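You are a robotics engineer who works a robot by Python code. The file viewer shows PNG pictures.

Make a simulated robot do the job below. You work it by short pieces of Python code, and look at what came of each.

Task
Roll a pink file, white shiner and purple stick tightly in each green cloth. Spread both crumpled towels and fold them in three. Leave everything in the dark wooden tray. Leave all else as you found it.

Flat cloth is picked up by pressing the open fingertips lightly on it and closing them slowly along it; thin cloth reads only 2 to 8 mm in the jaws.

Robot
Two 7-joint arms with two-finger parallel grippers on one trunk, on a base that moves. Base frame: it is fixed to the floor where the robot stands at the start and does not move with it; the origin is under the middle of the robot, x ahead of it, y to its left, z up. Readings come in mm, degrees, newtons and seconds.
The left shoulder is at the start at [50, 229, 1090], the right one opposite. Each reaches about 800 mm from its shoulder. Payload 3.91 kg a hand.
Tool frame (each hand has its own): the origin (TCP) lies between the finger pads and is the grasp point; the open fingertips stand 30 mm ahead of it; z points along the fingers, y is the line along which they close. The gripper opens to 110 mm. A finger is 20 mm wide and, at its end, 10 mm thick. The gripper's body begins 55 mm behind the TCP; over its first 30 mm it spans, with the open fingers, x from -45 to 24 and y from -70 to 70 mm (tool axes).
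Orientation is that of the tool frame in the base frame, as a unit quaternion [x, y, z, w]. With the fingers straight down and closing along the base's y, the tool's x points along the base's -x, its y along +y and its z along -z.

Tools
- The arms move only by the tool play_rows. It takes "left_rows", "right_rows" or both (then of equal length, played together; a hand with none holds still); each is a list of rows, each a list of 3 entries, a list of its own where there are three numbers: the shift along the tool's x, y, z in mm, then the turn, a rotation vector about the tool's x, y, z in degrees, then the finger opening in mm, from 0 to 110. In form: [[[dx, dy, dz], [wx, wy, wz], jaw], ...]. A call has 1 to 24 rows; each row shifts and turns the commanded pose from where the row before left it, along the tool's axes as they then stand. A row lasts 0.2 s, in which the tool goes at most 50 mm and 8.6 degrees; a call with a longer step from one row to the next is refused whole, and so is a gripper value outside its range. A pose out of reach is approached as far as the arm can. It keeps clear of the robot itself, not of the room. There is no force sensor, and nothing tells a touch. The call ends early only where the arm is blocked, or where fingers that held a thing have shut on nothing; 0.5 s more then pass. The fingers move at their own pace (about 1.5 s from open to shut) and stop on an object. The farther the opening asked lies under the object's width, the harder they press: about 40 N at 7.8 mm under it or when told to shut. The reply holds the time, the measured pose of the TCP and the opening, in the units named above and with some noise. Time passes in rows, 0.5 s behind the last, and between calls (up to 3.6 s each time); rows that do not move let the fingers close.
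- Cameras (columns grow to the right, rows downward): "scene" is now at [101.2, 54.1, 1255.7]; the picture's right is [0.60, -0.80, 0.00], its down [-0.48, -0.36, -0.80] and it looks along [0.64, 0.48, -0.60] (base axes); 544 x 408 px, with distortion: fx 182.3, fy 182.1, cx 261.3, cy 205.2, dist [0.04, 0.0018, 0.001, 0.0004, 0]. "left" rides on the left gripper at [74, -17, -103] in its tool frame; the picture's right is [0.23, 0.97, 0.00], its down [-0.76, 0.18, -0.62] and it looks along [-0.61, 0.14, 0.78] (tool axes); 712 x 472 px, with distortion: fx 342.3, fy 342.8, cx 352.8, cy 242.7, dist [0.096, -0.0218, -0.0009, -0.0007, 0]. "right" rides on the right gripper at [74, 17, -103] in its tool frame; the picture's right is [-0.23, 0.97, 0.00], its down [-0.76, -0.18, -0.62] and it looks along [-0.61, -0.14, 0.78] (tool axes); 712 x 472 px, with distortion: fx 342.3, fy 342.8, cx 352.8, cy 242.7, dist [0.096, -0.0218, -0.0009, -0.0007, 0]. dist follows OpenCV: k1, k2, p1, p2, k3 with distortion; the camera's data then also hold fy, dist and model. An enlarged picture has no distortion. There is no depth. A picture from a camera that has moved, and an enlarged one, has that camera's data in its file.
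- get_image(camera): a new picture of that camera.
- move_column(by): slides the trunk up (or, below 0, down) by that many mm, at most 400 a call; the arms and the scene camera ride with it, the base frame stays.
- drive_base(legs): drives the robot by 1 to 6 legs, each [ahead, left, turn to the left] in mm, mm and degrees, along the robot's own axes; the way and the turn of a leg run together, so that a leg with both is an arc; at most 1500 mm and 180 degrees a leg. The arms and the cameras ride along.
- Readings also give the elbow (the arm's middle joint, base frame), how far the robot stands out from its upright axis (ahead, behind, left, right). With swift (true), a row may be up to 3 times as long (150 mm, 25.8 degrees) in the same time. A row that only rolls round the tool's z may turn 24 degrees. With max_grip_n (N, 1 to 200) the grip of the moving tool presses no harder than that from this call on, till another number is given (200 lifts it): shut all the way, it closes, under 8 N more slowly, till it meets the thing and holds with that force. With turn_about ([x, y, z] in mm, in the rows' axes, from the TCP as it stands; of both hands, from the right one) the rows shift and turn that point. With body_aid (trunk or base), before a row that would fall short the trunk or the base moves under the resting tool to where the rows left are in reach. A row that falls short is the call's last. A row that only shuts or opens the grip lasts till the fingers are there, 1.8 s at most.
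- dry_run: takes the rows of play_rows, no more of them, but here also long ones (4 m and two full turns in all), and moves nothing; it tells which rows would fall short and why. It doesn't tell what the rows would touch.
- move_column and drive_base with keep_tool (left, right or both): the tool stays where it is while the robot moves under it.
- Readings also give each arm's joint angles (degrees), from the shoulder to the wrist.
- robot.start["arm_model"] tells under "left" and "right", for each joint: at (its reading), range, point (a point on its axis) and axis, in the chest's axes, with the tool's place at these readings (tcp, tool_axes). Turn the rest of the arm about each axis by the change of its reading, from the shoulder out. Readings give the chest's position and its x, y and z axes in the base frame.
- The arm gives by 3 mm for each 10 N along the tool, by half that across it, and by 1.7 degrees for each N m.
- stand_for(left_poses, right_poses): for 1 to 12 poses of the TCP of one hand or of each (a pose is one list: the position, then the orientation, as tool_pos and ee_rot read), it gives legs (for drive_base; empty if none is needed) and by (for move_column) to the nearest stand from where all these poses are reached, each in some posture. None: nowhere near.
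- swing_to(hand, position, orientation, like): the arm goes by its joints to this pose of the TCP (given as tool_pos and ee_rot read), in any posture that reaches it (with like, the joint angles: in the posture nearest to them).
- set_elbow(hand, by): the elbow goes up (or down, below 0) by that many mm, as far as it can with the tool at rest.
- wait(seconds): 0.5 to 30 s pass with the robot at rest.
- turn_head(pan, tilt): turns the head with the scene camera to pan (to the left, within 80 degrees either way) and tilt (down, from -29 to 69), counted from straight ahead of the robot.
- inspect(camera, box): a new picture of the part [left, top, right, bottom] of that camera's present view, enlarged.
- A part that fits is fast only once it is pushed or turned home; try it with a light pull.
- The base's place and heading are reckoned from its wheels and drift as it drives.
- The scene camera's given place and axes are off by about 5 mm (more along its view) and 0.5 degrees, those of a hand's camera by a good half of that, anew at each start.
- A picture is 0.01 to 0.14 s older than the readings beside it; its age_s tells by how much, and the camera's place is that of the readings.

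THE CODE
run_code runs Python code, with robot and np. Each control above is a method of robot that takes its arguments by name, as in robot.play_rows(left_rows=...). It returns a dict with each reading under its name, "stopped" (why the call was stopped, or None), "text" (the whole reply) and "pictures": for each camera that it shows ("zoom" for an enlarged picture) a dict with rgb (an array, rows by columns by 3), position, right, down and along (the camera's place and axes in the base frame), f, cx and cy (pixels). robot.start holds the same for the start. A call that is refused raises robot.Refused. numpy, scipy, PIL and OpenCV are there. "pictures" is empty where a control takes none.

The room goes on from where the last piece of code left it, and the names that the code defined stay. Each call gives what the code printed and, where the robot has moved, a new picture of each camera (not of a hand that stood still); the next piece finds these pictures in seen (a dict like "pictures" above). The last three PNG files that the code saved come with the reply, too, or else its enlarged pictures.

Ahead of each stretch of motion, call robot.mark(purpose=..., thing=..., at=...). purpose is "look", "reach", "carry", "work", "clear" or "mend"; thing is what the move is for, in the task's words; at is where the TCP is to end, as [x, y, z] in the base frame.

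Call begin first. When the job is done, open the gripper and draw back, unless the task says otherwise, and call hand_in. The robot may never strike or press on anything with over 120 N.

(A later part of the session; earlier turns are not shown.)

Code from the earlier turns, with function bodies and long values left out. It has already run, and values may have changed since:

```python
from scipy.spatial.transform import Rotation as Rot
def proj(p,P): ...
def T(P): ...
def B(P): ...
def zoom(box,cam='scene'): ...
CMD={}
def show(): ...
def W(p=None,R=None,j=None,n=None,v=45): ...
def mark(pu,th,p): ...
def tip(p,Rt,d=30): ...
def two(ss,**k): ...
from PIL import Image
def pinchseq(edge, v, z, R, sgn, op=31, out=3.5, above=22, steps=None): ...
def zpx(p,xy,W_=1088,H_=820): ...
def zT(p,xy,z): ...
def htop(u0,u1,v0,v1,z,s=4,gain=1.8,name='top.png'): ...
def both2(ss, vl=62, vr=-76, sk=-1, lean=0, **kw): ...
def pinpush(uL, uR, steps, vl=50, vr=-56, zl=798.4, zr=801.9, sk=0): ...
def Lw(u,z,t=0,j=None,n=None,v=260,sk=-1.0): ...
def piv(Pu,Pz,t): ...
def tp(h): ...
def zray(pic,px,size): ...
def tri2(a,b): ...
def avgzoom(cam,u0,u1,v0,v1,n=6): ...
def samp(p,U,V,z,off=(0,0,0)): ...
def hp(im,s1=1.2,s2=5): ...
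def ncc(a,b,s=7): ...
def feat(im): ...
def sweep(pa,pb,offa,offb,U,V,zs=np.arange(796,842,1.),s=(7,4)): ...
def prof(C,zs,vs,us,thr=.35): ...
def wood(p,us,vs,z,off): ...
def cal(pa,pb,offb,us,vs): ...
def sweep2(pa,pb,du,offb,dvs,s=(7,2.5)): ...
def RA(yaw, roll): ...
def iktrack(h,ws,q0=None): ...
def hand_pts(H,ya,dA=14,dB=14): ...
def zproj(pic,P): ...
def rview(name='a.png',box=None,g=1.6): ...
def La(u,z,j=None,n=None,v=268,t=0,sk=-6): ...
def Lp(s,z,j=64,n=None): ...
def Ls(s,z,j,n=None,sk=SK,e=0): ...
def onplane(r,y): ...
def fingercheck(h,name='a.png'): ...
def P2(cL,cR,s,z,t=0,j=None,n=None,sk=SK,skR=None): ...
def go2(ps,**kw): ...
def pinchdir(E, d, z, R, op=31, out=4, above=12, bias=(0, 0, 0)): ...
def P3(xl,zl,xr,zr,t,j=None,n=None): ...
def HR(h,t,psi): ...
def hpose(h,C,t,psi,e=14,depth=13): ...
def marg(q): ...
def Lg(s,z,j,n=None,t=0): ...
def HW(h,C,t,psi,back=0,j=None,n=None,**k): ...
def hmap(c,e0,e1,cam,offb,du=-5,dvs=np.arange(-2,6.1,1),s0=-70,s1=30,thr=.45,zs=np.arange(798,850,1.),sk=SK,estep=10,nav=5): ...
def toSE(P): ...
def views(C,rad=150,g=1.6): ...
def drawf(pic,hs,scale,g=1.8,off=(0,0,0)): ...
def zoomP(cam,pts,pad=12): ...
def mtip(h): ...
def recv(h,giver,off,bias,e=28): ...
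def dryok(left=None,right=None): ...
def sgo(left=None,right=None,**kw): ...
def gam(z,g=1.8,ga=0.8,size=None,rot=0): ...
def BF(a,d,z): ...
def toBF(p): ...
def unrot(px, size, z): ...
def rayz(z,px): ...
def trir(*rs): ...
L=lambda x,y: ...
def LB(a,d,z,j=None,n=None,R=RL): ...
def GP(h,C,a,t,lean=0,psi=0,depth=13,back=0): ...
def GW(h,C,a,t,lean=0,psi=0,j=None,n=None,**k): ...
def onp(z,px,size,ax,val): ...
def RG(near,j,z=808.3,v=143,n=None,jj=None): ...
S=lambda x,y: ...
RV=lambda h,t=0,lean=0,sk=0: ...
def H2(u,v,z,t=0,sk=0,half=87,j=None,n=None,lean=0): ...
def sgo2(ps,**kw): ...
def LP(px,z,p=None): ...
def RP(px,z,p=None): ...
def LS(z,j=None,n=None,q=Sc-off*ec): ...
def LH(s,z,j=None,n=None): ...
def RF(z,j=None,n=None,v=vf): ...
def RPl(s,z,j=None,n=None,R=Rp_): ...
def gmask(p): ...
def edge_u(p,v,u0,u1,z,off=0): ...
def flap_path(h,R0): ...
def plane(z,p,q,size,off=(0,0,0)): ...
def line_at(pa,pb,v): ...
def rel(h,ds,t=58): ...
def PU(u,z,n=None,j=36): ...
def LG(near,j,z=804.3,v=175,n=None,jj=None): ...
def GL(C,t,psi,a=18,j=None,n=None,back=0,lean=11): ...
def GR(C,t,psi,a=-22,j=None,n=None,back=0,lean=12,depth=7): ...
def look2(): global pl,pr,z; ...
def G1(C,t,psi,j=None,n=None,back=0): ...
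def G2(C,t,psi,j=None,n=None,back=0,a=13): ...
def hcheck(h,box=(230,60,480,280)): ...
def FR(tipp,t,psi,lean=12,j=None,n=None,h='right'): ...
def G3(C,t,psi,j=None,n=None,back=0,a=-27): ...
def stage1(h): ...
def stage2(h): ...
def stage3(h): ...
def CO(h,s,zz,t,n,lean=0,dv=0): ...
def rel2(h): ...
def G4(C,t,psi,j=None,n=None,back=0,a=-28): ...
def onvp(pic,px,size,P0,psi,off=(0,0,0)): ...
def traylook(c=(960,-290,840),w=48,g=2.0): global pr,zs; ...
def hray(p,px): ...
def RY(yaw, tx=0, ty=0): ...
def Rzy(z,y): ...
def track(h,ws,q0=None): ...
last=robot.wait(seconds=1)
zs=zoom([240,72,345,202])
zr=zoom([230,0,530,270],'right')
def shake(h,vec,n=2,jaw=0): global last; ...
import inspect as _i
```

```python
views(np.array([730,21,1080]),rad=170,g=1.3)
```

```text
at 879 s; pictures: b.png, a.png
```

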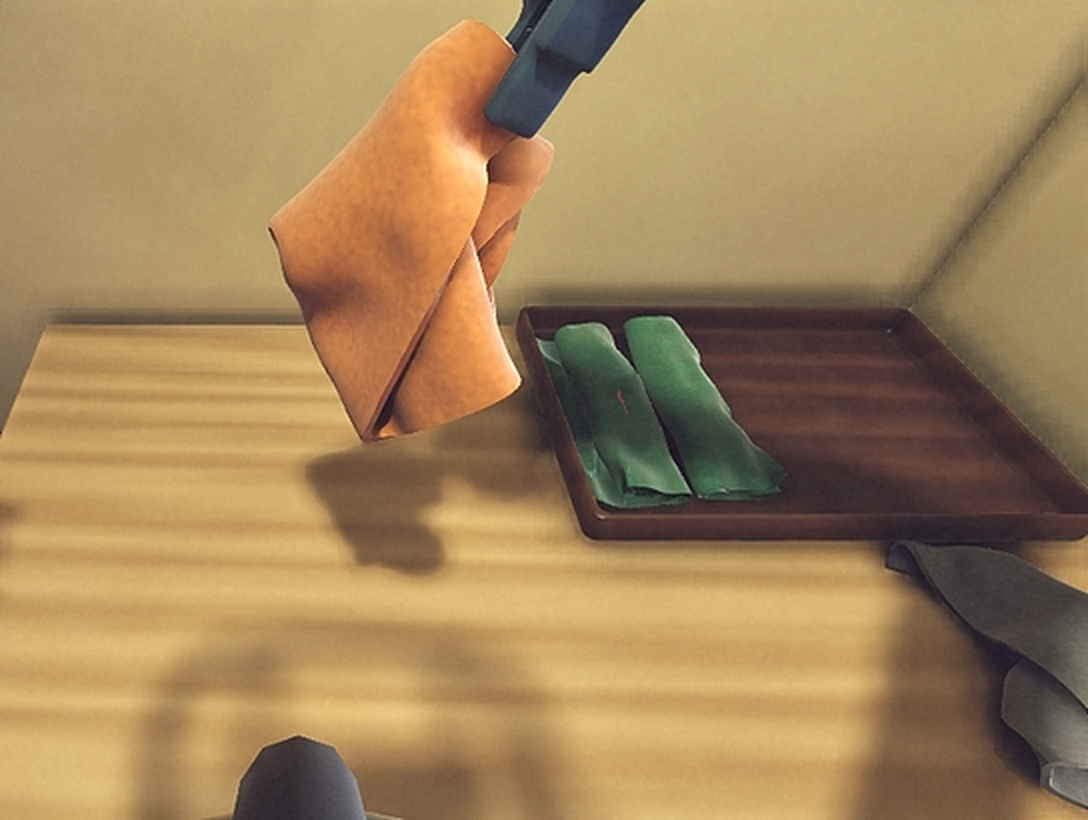

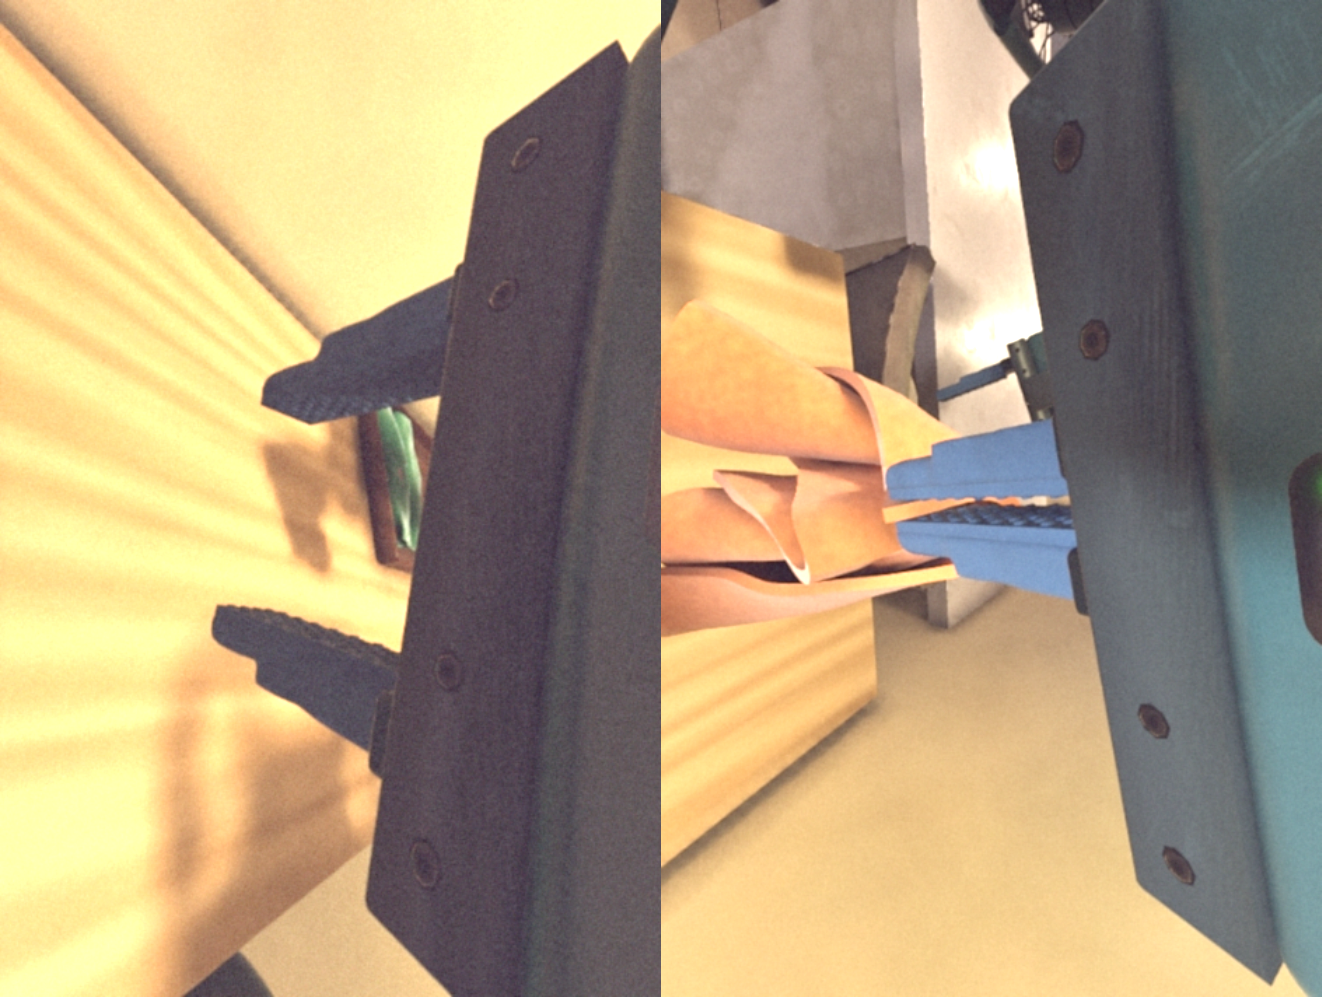

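```python
p=robot.get_image(camera='scene')['pictures']['scene']
uv=proj(p,[B(np.array([730,60,1070])+[a,b,c]) for a in(-60,60) for b in(-110,130) for c in(-140,170)])
print(uv.min(0),uv.max(0))
zs=zoom([*np.maximum(uv.min(0),0),*np.minimum(uv.max(0),[544,408])]);print(zs['rgb'].shape)
gam(zs,1.1,0.9,size=(zs['rgb'].shape[1]*2,zs['rgb'].shape[0]*2)).save('b.png')
pr=robot.get_image(camera='right')['pictures']['right']
gam(pr,1.3,0.9,size=(1424,944)).save('a.png')
```

```text
[163.7  44. ] [417.7 240. ]
(410, 544, 3)
at 879 s; pictures: b.png, a.png
```

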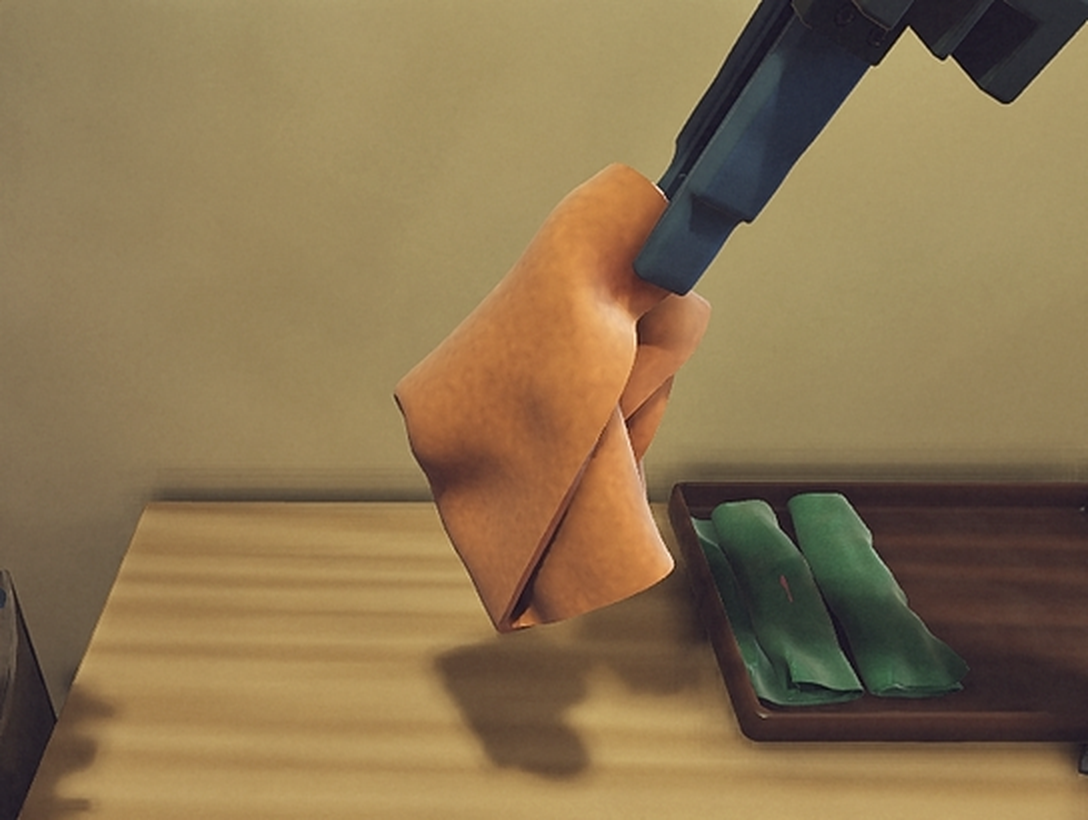

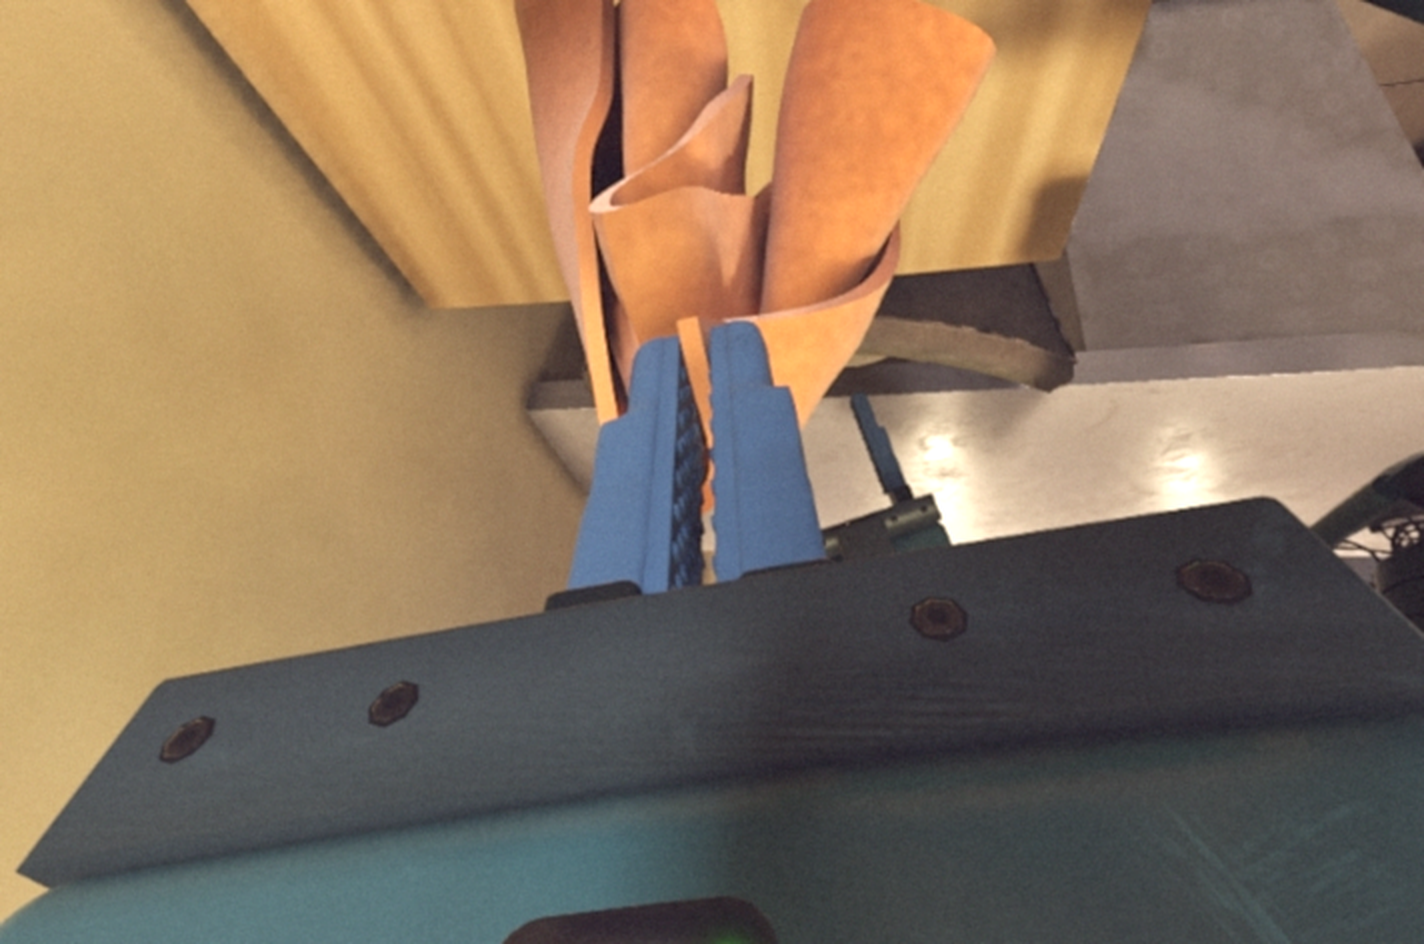

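```python
S=(1088,820)
print('cam',T(zs['position']))
for name,px in dict(tip=(660,285),top=(618,165),e1=(636,340),e2=(600,440),low=(505,630),left=(396,393),lobe=(673,570),inner=(708,305)).items():
    o,d=zray(zs,px,S)
    print(name,[ (o+d*(u-o[0])/d[0]).round().tolist() for u in(660,700,740,780)])
for name,px in dict(e1=(590,190),e2=(603,20),corner=(748,78),bend=(595,208),lobe=(993,45)).items():
    o,d=hray(pr,(px[0]/2,px[1]/2));print(name,o.round(),d.round(2),[ (o+d*s).round().tolist() for s in(150,200,250,300)])
```

```text
cam [ 452.8  101.1 1285.1]
tip [[660.0, 38.0, 1203.0], [700.0, 26.0, 1187.0], [740.0, 14.0, 1171.0], [780.0, 1.0, 1155.0]]
top [[660.0, 54.0, 1229.0], [700.0, 45.0, 1219.0], [740.0, 35.0, 1208.0], [780.0, 26.0, 1197.0]]
e1 [[660.0, 41.0, 1188.0], [700.0, 30.0, 1169.0], [740.0, 18.0, 1151.0], [780.0, 7.0, 1132.0]]
e2 [[660.0, 46.0, 1158.0], [700.0, 36.0, 1133.0], [740.0, 25.0, 1109.0], [780.0, 14.0, 1084.0]]
low [[660.0, 69.0, 1078.0], [700.0, 63.0, 1038.0], [740.0, 56.0, 998.0], [780.0, 50.0, 958.0]]
left [[660.0, 107.0, 1173.0], [700.0, 108.0, 1152.0], [740.0, 109.0, 1130.0], [780.0, 110.0, 1109.0]]
lobe [[660.0, 12.0, 1106.0], [700.0, -5.0, 1072.0], [740.0, -22.0, 1037.0], [780.0, -39.0, 1003.0]]
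inner [[660.0, 24.0, 1197.0], [700.0, 9.0, 1180.0], [740.0, -5.0, 1164.0], [780.0, -20.0, 1147.0]]
e1 [ 696.  -96. 1266.] [ 0.3  0.6 -0.8] [[748.0, -12.0, 1154.0], [765.0, 17.0, 1116.0], [782.0, 45.0, 1078.0], [799.0, 73.0, 1041.0]]
e2 [ 696.  -96. 1266.] [ 0.3  0.4 -0.9] [[740.0, -32.0, 1138.0], [754.0, -11.0, 1095.0], [769.0, 11.0, 1052.0], [784.0, 32.0, 1010.0]]
corner [ 696.  -96. 1266.] [ 0.1  0.5 -0.8] [[716.0, -19.0, 1139.0], [723.0, 7.0, 1097.0], [729.0, 32.0, 1054.0], [736.0, 58.0, 1012.0]]
bend [ 696.  -96. 1266.] [ 0.3  0.6 -0.7] [[747.0, -9.0, 1155.0], [764.0, 20.0, 1118.0], [781.0, 49.0, 1082.0], [799.0, 78.0, 1045.0]]
lobe [ 696.  -96. 1266.] [-0.1  0.5 -0.8] [[674.0, -18.0, 1140.0], [667.0, 8.0, 1098.0], [660.0, 35.0, 1056.0], [653.0, 61.0, 1014.0]]
at 879 s; pictures: none, as the robot has not moved
```

```python
for lean,sk in((60,0),(70,10),(70,20),(80,20)):
    R=RV('left',0,lean,sk);print(lean,sk,R[:,2].round(2),R[:,1].round(2))
    ws=[W(tip(np.array([690,210,1030.]),R),R,60)]
    track('left',ws)
print(robot.start['arm_model']['left'].keys() if isinstance(robot.start['arm_model']['left'],dict) else robot.start['arm_model']['left'])
print([j['range'] for j in robot.start['arm_model']['left']['joints']] if 'joints' in robot.start['arm_model']['left'] else '')
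```

```text
60 0 [ 0.  -0.9 -0.5] [1. 0. 0.]
left [ 690.  236. 1045.] [ 72.  76. -69. 128. 132. -50. -52.] err 0.0 elb [ 492.  625. 1114.]
70 10 [ 0.2 -0.9 -0.3] [1.  0.2 0. ]
left [ 685.  238. 1040.] [ 67.  84. -73. 135. 140. -33. -62.] err 0.0 elb [ 452.  636. 1121.]
70 20 [ 0.3 -0.9 -0.3] [0.9 0.3 0. ]
left [ 680.  236. 1040.] [ 69.  88. -77. 142. 124. -21. -44.] err 0.0 elb [ 433.  639. 1129.]
80 20 [ 0.3 -0.9 -0.2] [0.9 0.3 0. ]
left [ 680.  238. 1035.] [ 45.  88. -62. 140. 164. -16. -91.] err 0.3 elb [ 426.  640. 1125.]
dict_keys(['at', 'range', 'point', 'axis', 'slides', 'tcp', 'tool_axes'])
at 879 s; pictures: none, as the robot has not moved
```

```python
print(robot.start['arm_model']['left']['range'])
R=RV('left',0,68,0)
ws=[W(tip(np.array([695,215,1105.]),R),R,45)]
track('left',ws)
mark('reach','orange towel',[695,215,1105])
sgo(left=ws,max_grip_n=20);show()
z=views(np.array([730,60,1080]),rad=170,g=1.2)
pl=robot.get_image(camera='left')['pictures']['left'];gam(pl,1.2,0.9,size=(1424,944)).save('a.png')
```

```text
[[-66.0, 170.0], [-23.0, 147.0], [-147.0, 147.0], [2.0, 144.0], [-164.0, 164.0], [-115.0, 115.0], [-172.0, 172.0]]
left [ 695.  243. 1116.] [ 76.  77. -64. 125. 145. -53. -54.] err 0.0 elb [ 488.  627. 1124.]
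left [ 695.8  242.3 1116.3] ypr [-90.2  68.3   0.3] gap 45.0 err [ 0.8 -0.5  0.1] q [ 74.  77. -62. 125. 144. -53. -54.] elb [ 489.  627. 1121.]
right [ 724.7   10.  1202.7] ypr [ 93.9  21.5 -10.9] gap 4.7 err [-0.5  1.2  0.3] q [108.  38. -64. 107. 112. -96. -15.] elb [ 625. -310. 1221.]
t 881.3 stopped None chest [ 342.4  102.9 1136.4]
at 882 s; pictures: scene, left, b.png, a.png
```

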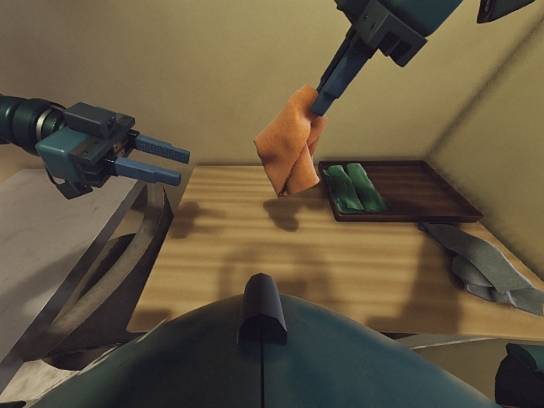

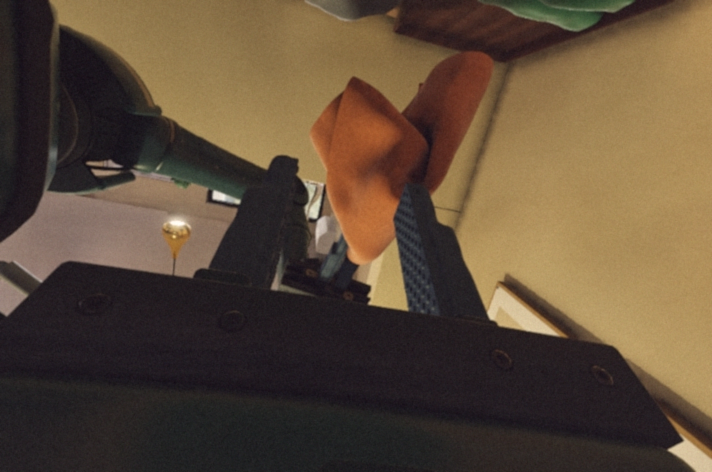

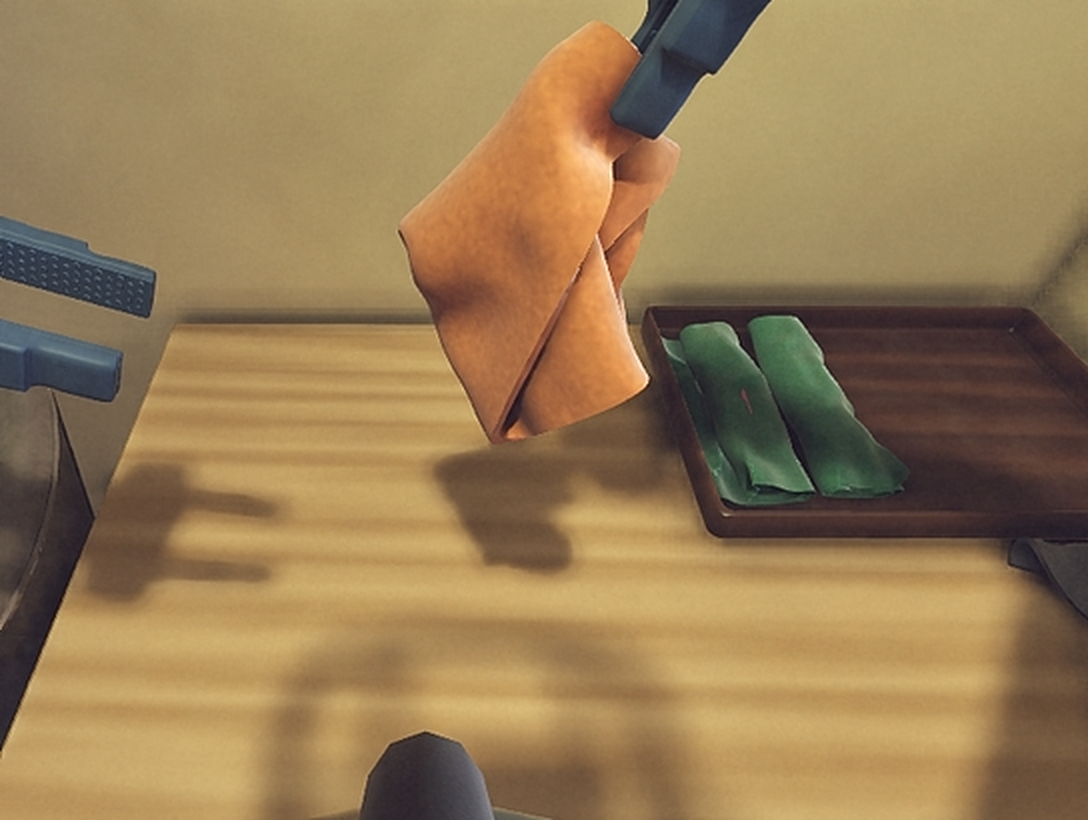

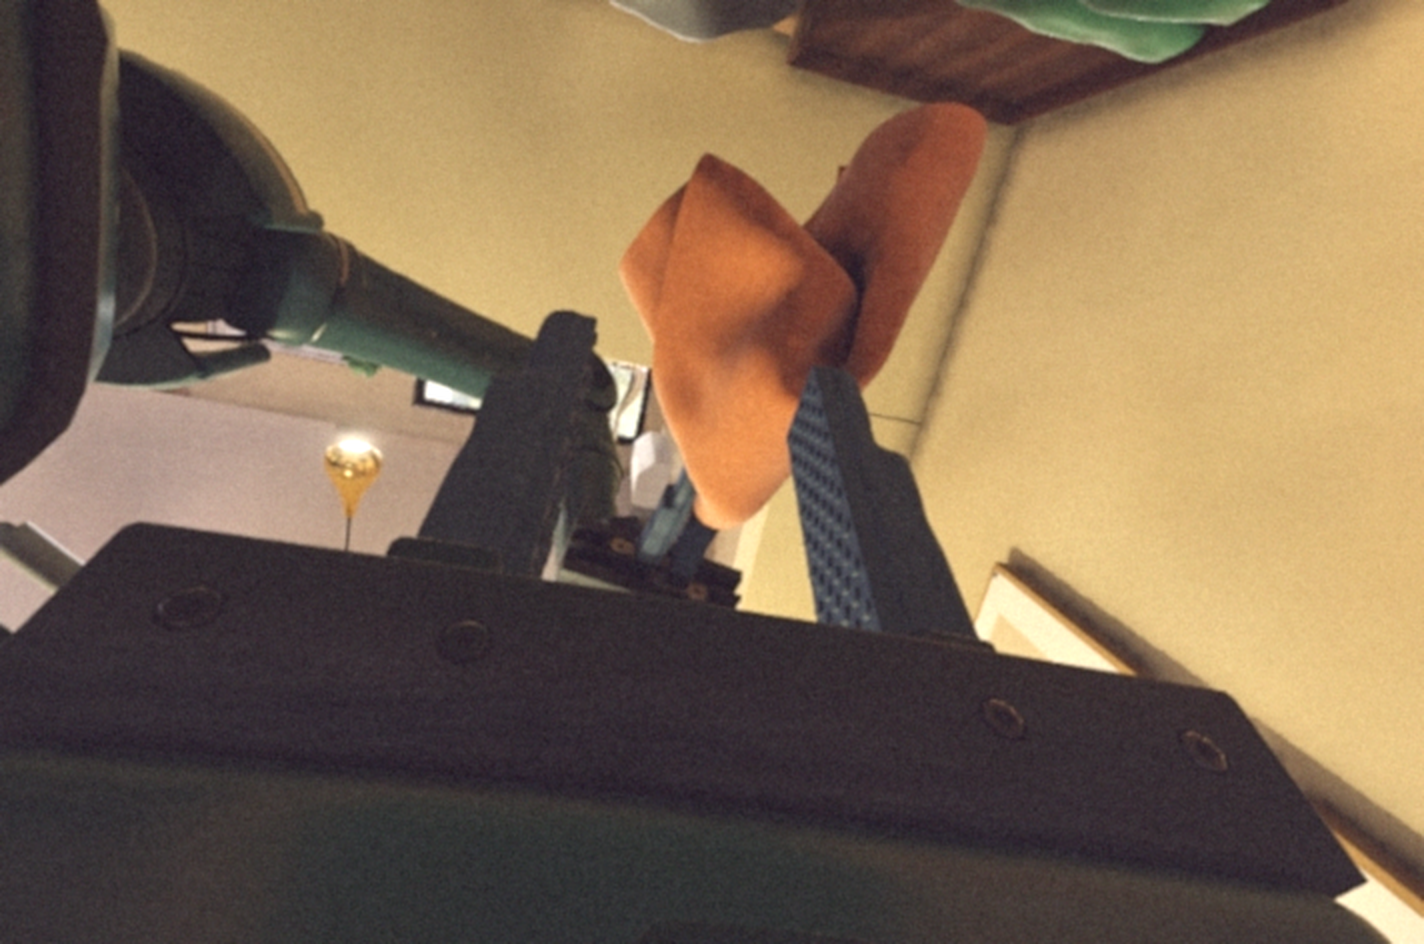

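```python
R0=CMD['right'][1];p0=tp('right') if callable(tp) else None
print(p0)
for sgn in(1,-1):
    ws=[]
    for a in(50,100,150):
        R=R0@Rot.from_euler('z',sgn*a,degrees=True).as_matrix()
        ws.append(W(tip(np.array([760,21,1160.]),R),R,None))
        print(sgn*a,'tool x',R[:,0].round(2))
    track('right',ws)
rl=hray(pl,(708/2,155/2));rs=zray(z,(497,440),(1088,820));print('low',trir(rl,rs))
rl=hray(pl,(620/2,268/2));rs=zray(z,(648,382),(1088,820));rr=hray(pr,(993/2,45/2));print('lobe',trir(rl,rs,rr))
rr=hray(pr,(595/2,208/2));rs=zray(z,(680,150),(1088,820));print('bend',trir(rs,rr))
rr=hray(pr,(748/2,78/2));rs=zray(z,(612,252),(1088,820));print('corner?',trir(rs,rr))
rl=hray(pl,(842/2,167/2));print('corner? left',trir(rl,rr))
```

```text
[ 730.   20. 1175.]
50 tool x [-0.7 -0.6 -0.4]
100 tool x [-1.   0.2 -0.1]
150 tool x [-0.6  0.8  0.2]
right [ 755.   10. 1187.] [109.  39. -71. 103. 112. -91.  29.] err 0.0 elb [ 623. -310. 1225.]
right [ 755.   10. 1187.] [113.  40. -77. 103. 114. -88.  78.] err 0.0 elb [ 614. -314. 1240.]
right [ 755.   10. 1187.] [118.  40. -83. 103. 117. -85. 126.] err 0.0 elb [ 604. -316. 1256.]
-50 tool x [ 0.8 -0.6 -0.1]
-100 tool x [1.  0.2 0.2]
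-150 tool x [0.4 0.8 0.4]
right [ 755.   10. 1187.] [101.  36. -61. 103. 107. -98. -68.] err 0.0 elb [ 640. -299. 1197.]
right [ 755.   10. 1187.] [  98.   35.  -57.  103.  105. -101. -118.] err 0.0 elb [ 646. -293. 1186.]
right [ 755.   10. 1187.] [  96.   33.  -53.  103.  103. -103. -167.] err 0.0 elb [ 652. -287. 1176.]
low (array([ 697.7,   61.9, 1037.7]), [0.6, 0.6])
lobe (array([ 669. ,    8.4, 1092.8]), [6.4, 5.9, 3.8])
bend (array([ 746.6,  -10.5, 1158.8]), [1.2, 1.2])
corner? (array([ 726.3,    6.2, 1115.8]), [11.3, 11.3])
corner? left (array([ 743.8,   52.9, 1025.8]), [10.0, 10.0])
at 882 s; pictures: none, as the robot has not moved
```

```python
R=R0@Rot.from_euler('z',125,degrees=True).as_matrix()
mark('work','orange towel',[760,21,1160])
sgo(right=[W(tip(np.array([760,21,1160.]),R),R,None)]);show()
z=views(np.array([750,50,1080]),rad=150,g=1.2)
pl=robot.get_image(camera='left')['pictures']['left'];pr=robot.get_image(camera='right')['pictures']['right']
Image.fromarray(np.vstack([np.array(gam(pl,1.5,0.8,size=(1068,708),rot=2)),np.array(gam(pr,1.3,0.9,size=(1068,708),rot=2))])).save('a.png')
```

```text
left [ 696.1  242.6 1116.3] ypr [-90.4  68.2   0.4] gap 45.0 err [ 1.1 -0.2  0.1] q [ 77.  77. -65. 125. 145. -52. -54.] elb [ 488.  628. 1124.]
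right [ 754.8   10.6 1187.5] ypr [-32.3  -4.   23.8] gap 4.4 err [-0.4  0.8  0.1] q [115.  40. -79. 103. 116. -87. 102.] elb [ 610. -314. 1246.]
t 885.6 stopped None chest [ 342.4  102.7 1135.5]
at 887 s; pictures: scene, right, b.png, a.png
```

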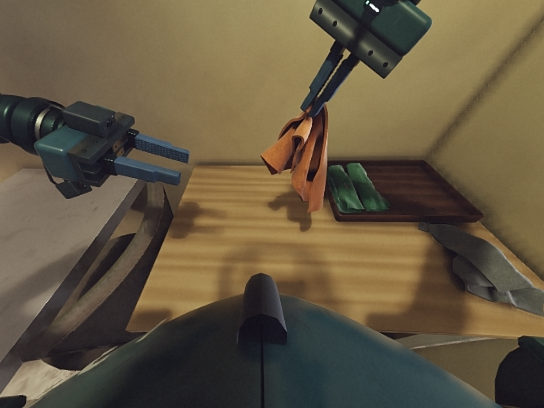

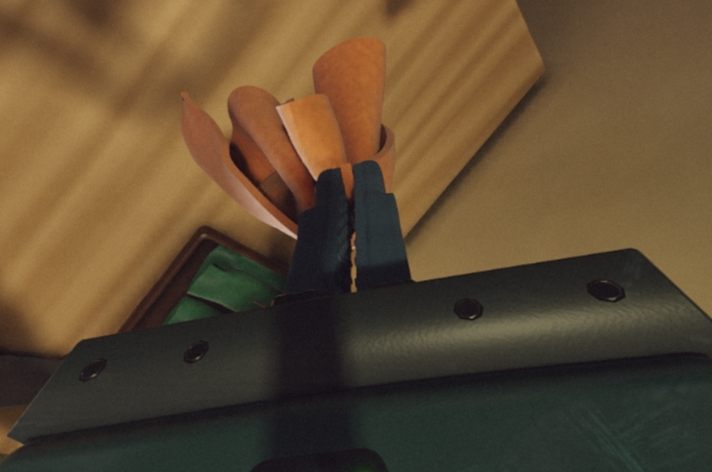

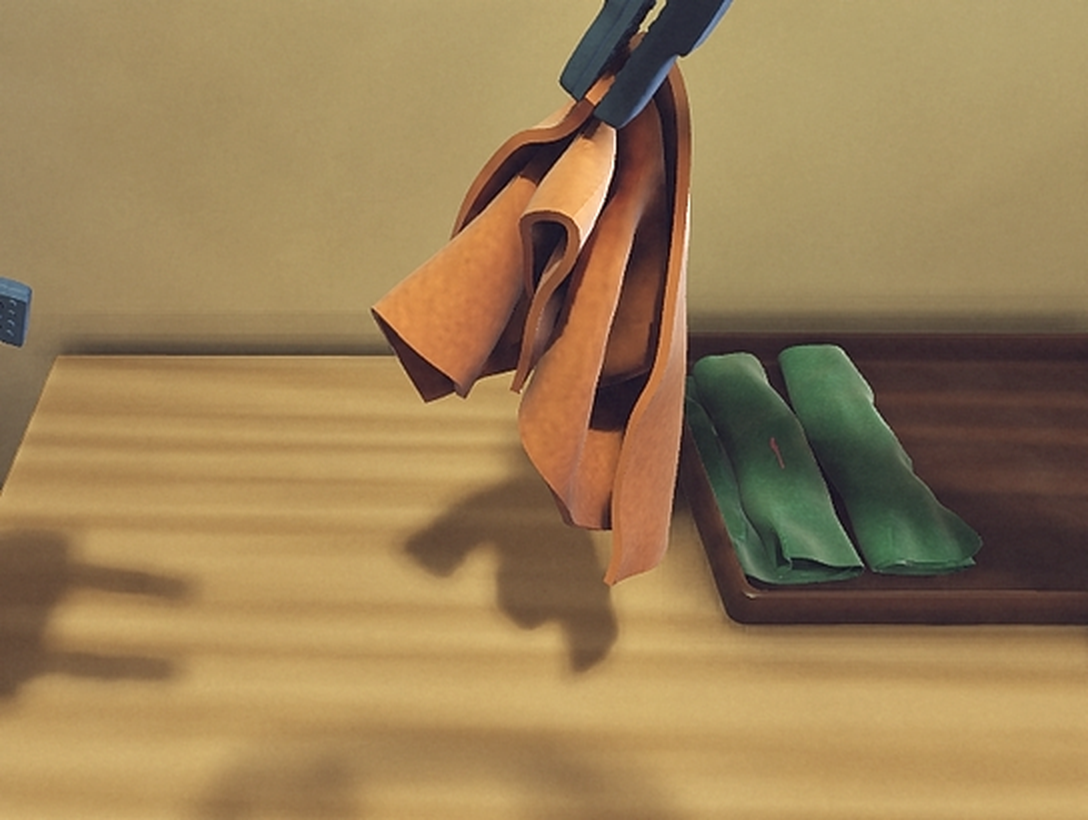

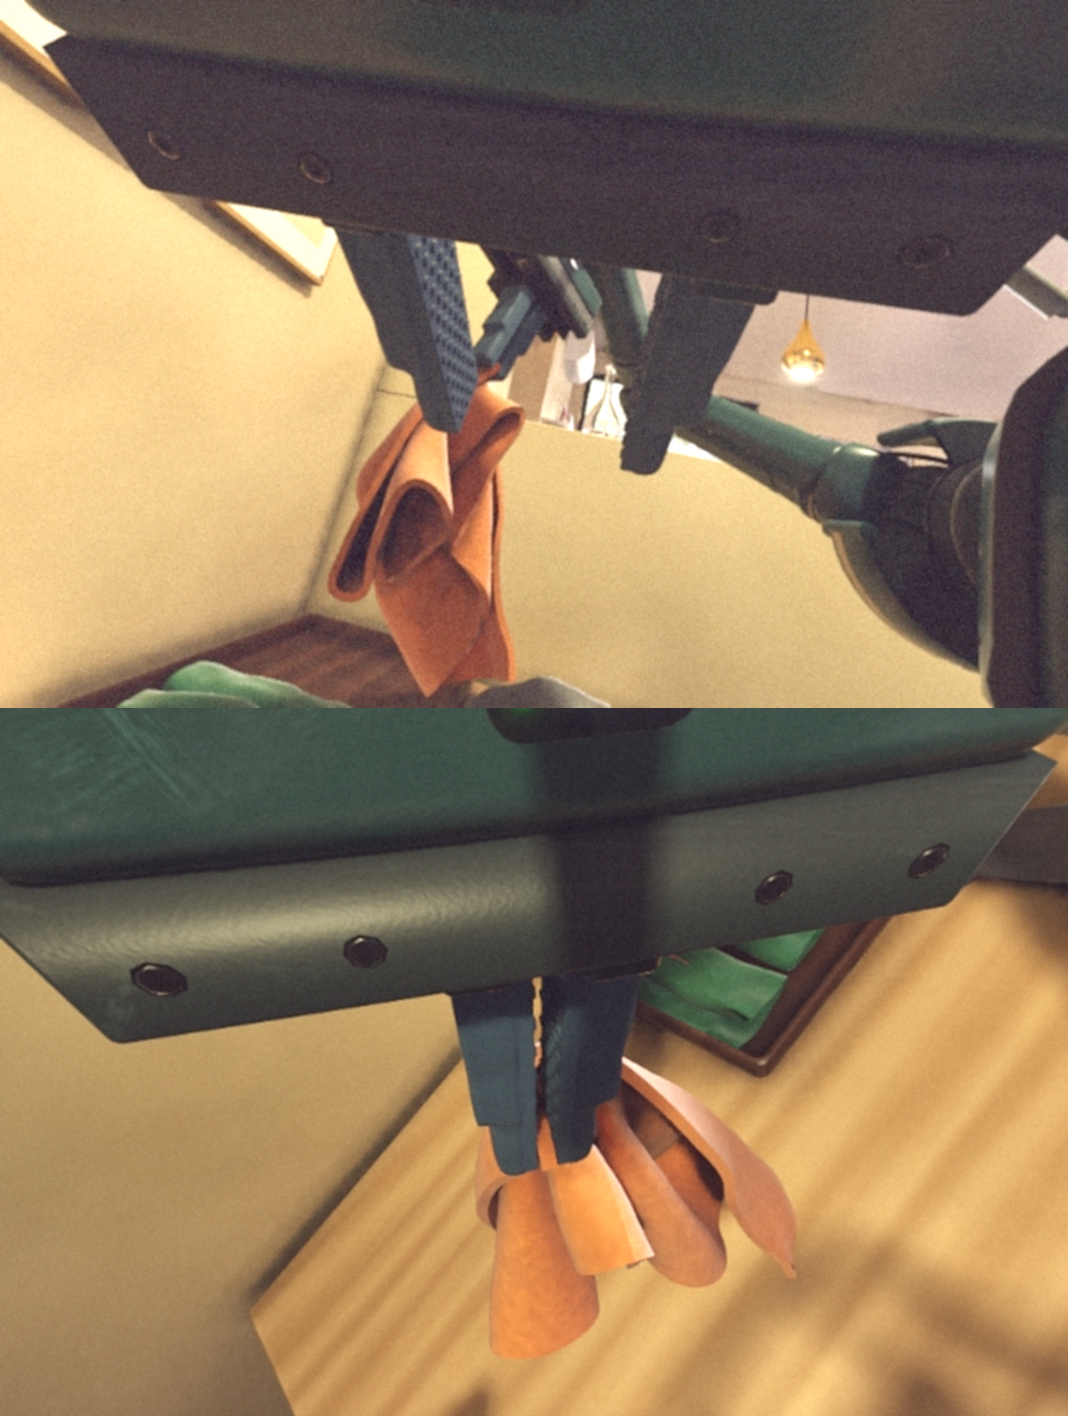

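```python
def un2(px,size=(1068,708)): return ((size[0]-px[0])*712/size[0],(size[1]-px[1])*472/size[1])
rs=zray(z,(608,585),(1088,820));rr=hray(pr,un2((795,569)));rl=hray(pl,un2((515,680)))
print('B',trir(rs,rr,rl),trir(rs,rr))
R=R0@Rot.from_euler('z',180,degrees=True).as_matrix()
wr=[W(tip(np.array([770,21,1170.]),R),R,None)]
track('right',wr)
RL=RV('left',0,68,5)
wl=[W(tip(np.array([715,165,1040.]),RL),RL,40)]
track('left',wl)
```

```text
B (array([700.7,  -5.7, 978.7]), [2.9, 4.8, 3.9]) (array([695.5,  -4.1, 987.8]), [1.2, 1.2])
right [ 765.   10. 1197.] [121.  39. -86. 100. 120. -84. 154.] err 0.0 elb [ 602. -311. 1268.]
left [ 713.  193. 1051.] [ 73.  69. -74. 128. 130. -37. -49.] err 0.0 elb [ 523.  613. 1104.]
at 887 s; pictures: none, as the robot has not moved
```

```python
mark('reach','orange towel',[715,165,1040])
sgo(left=wl,right=wr);show()
z=views(np.array([750,50,1070]),rad=150,g=1.2)
pl=robot.get_image(camera='left')['pictures']['left'];pr=robot.get_image(camera='right')['pictures']['right']
Image.fromarray(np.vstack([np.array(gam(pl,1.5,0.8,size=(1068,708),rot=2)),np.array(gam(pr,1.3,0.9,size=(1068,708),rot=2))])).save('a.png')
```

```text
left [ 713.4  192.9 1051.5] ypr [-86.   68.1   0.6] gap 40.0 err [0.8 0.2 0.3] q [ 71.  69. -72. 128. 130. -37. -49.] elb [ 524.  612. 1102.]
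right [ 765.4   10.6 1197.2] ypr [-86.1 -21.8  10.8] gap 3.9 err [ 0.2  0.8 -0.2] q [121.  39. -86. 100. 120. -84. 154.] elb [ 601. -311. 1270.]
t 888.9 stopped None chest [ 342.3  102.7 1137.2]
at 891 s; pictures: scene, right, left, b.png, a.png
```

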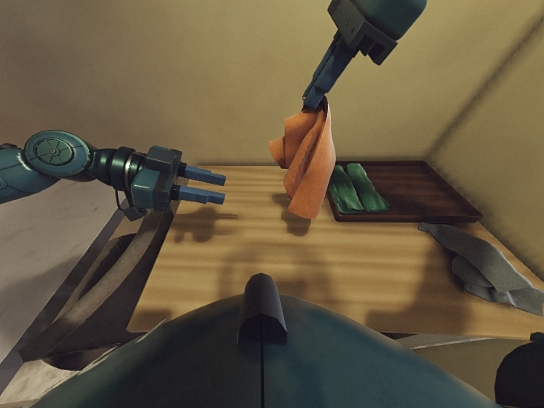

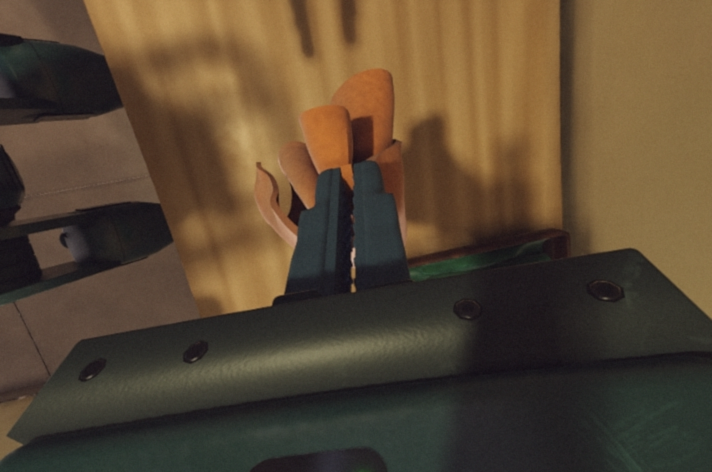

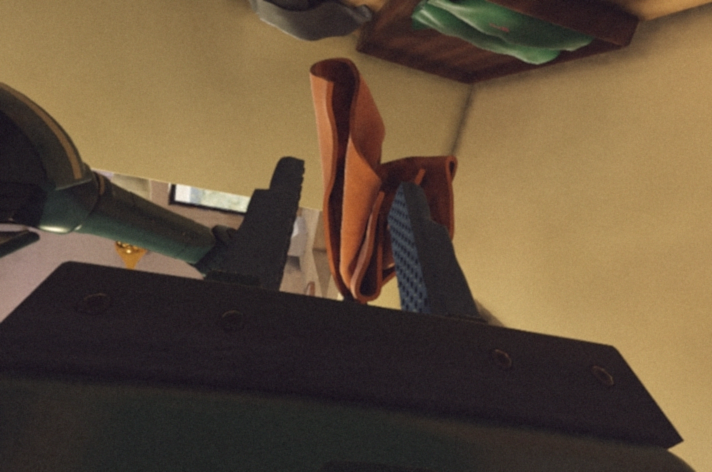

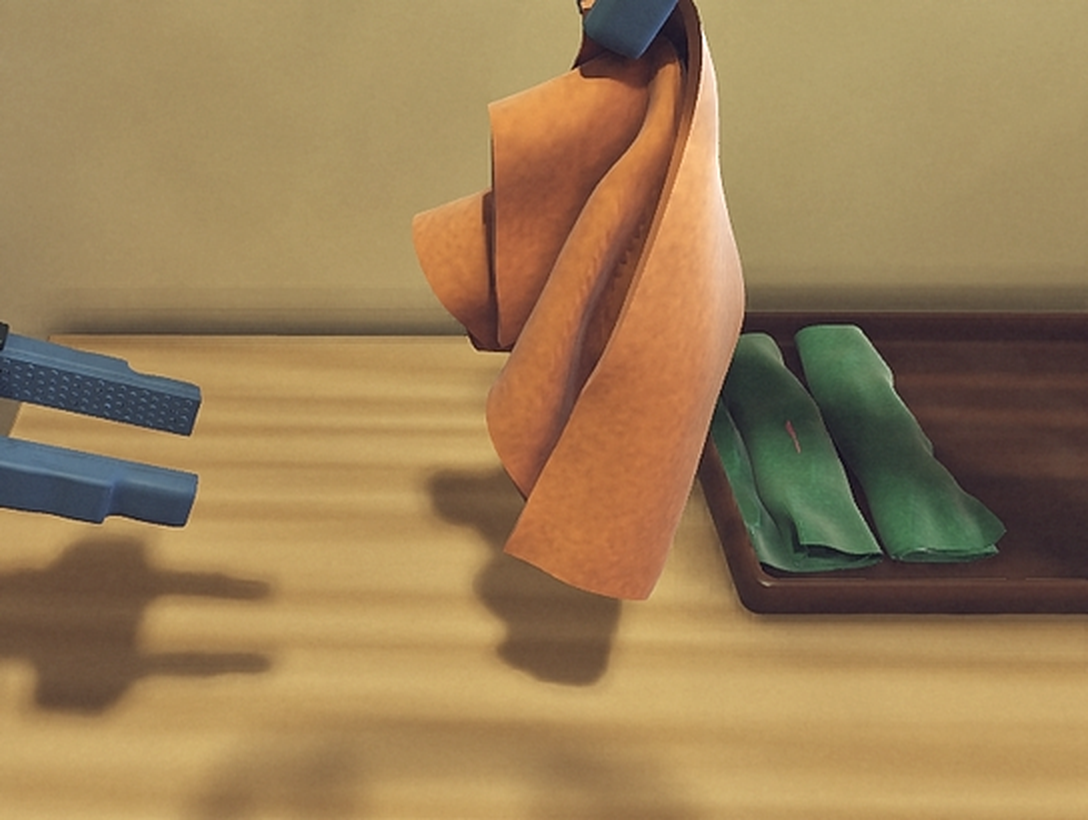

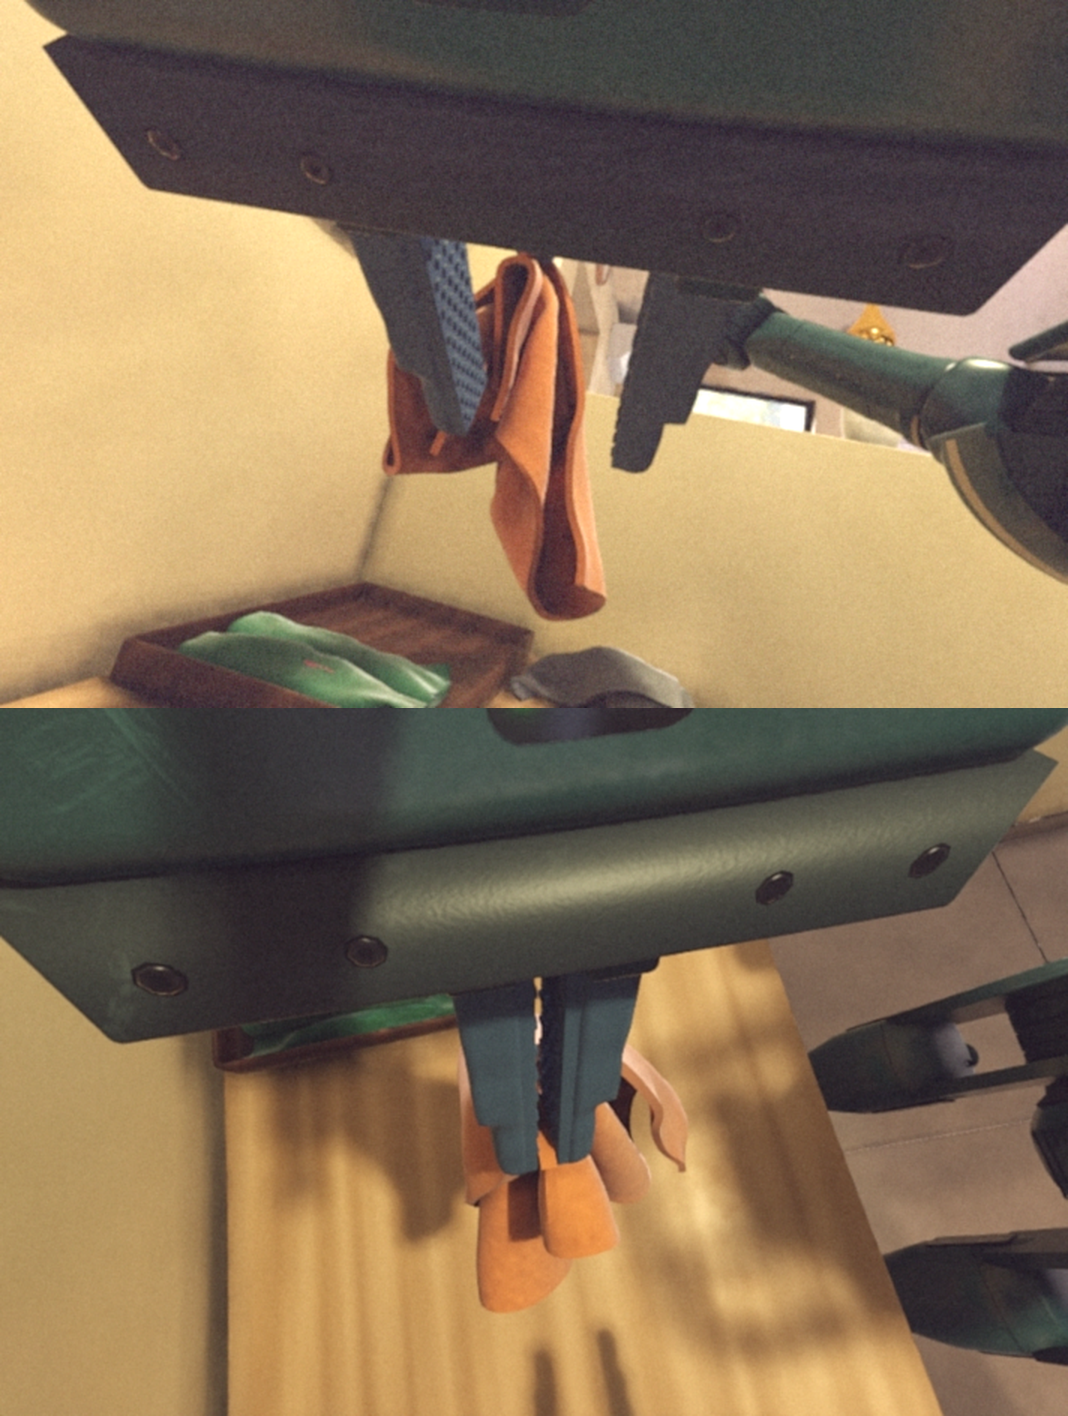

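```python
zl=zoom([270,30,420,180],'left');gam(zl,1.6,0.8,size=(1068,int(1068*zl['rgb'].shape[0]/zl['rgb'].shape[1]))).save('a.png');print(zl['rgb'].shape)
rs=zray(z,(505,550),(1088,820));rr=hray(pr,un2((683,464)));
print('B',trir(rs,rr))
for px in((585,590),(590,600),(582,570)): print(px,trir(rs,hray(pl,un2(px))))
print('bottom fold',trir(zray(z,(645,598),(1088,820)),hray(pl,un2((600,608)))))
print('lobe3',trir(zray(z,(487,415),(1088,820)),hray(pl,un2((538,490)))))
```

```text
(475, 712, 3)
B (array([702.1,  42.9, 996.3]), [0.1, 0.1])
(585, 590) (array([705.6,  41.7, 985.8]), [4.2, 4.2])
(590, 600) (array([704.3,  41.8, 983.8]), [6.5, 6.5])
(582, 570) (array([705.7,  42.1, 991.4]), [0.5, 0.5])
bottom fold (array([696.6, -21.3, 967.9]), [0.7, 0.7])
lobe3 (array([ 738.6,   49. , 1028.4]), [8.5, 8.5])
at 891 s; pictures: a.png
```

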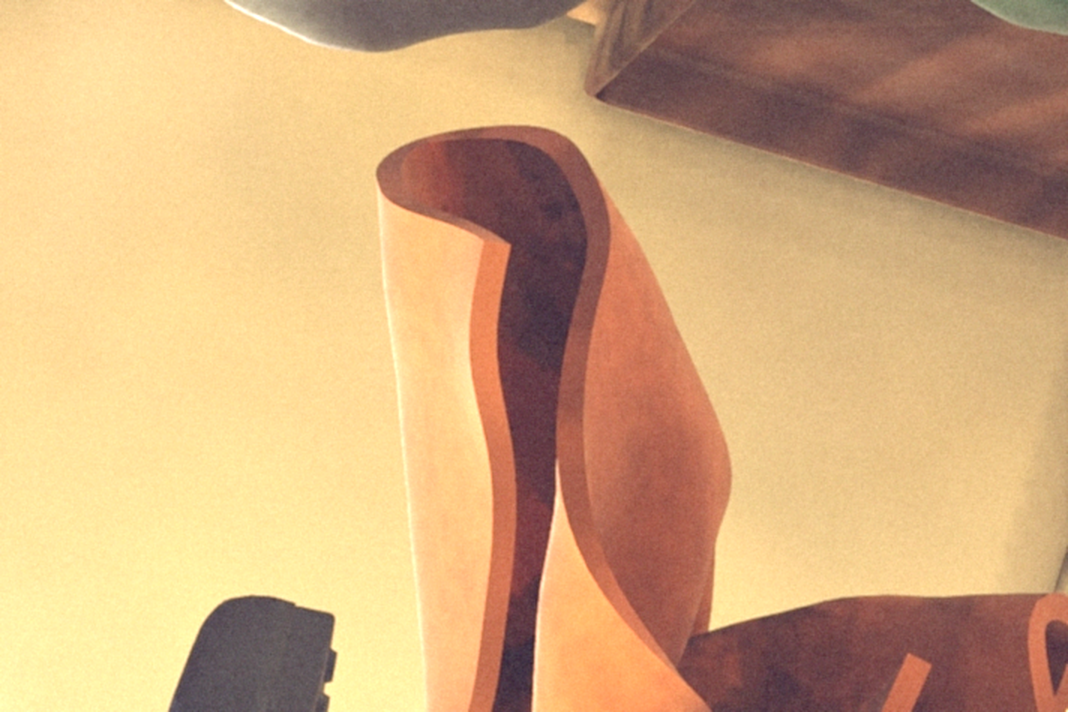

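```python
rl=zray(zl,(497,243),(1068,712));Bc,e=trir(rs,rl);o,d=rl;Bl=o+d*((Bc-o)@d);print(Bc,e,Bl)
o2,d2=zray(zl,(595,270),(1068,712));print('next layer',o2+d2*((Bc-o2)@d2))
RL=RV('left',0,68,-6);al=RL[:,2];up=np.cross(al,RL[:,1]);up*=np.sign(up[2]);print(al,up)
g=Bl+27*al+13*up+np.array([-5,0,0]);print(g)
ws=[W(tip(g-55*al,RL),RL,22),W(tip(g-25*al,RL),RL,22,n=2),W(tip(g,RL),RL,22,n=2),W(n=1)]
track('left',ws)
mark('reach','orange towel',g)
sgo(left=ws);show()
z=views(np.array([730,40,1040]),rad=110,g=1.2)
pl=robot.get_image(camera='left')['pictures']['left'];gam(pl,1.5,0.8,size=(1068,708),rot=2).save('a.png')
```

```text
[713.8  40.3 982.8] [0.0, 0.0] [713.8  40.3 982.8]
next layer [728.7  42.5 983.3]
[-0.1 -0.9 -0.4] [-0.  -0.4  0.9]
[705.7  10.6 984.7]
left [ 714.   89. 1017.] [ 72.  47. -79. 118. 121. -36. -47.] err 0.0 elb [ 616.  541. 1073.]
left [ 711.   61. 1005.] [ 73.  42. -83. 117. 117. -32. -43.] err 0.0 elb [ 632.  521. 1070.]
left [709.  38. 996.] [ 74.  38. -85. 116. 113. -29. -40.] err 0.0 elb [ 645.  503. 1068.]
left [709.1  38.1 995.9] ypr [-96.3  68.1   0.4] gap 21.6 err [ 0.5 -0.1 -0.1] q [ 75.  38. -86. 116. 114. -28. -41.] elb [ 646.  504. 1071.]
right [ 765.3   10.6 1197.3] ypr [-85.8 -21.7  11.1] gap 3.9 err [ 0.1  0.8 -0.1] q [121.  39. -86. 100. 120. -84. 154.] elb [ 601. -311. 1269.]
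t 893.2 stopped None chest [ 342.1  102.8 1136.6]
at 893 s; pictures: scene, left, b.png, a.png
```

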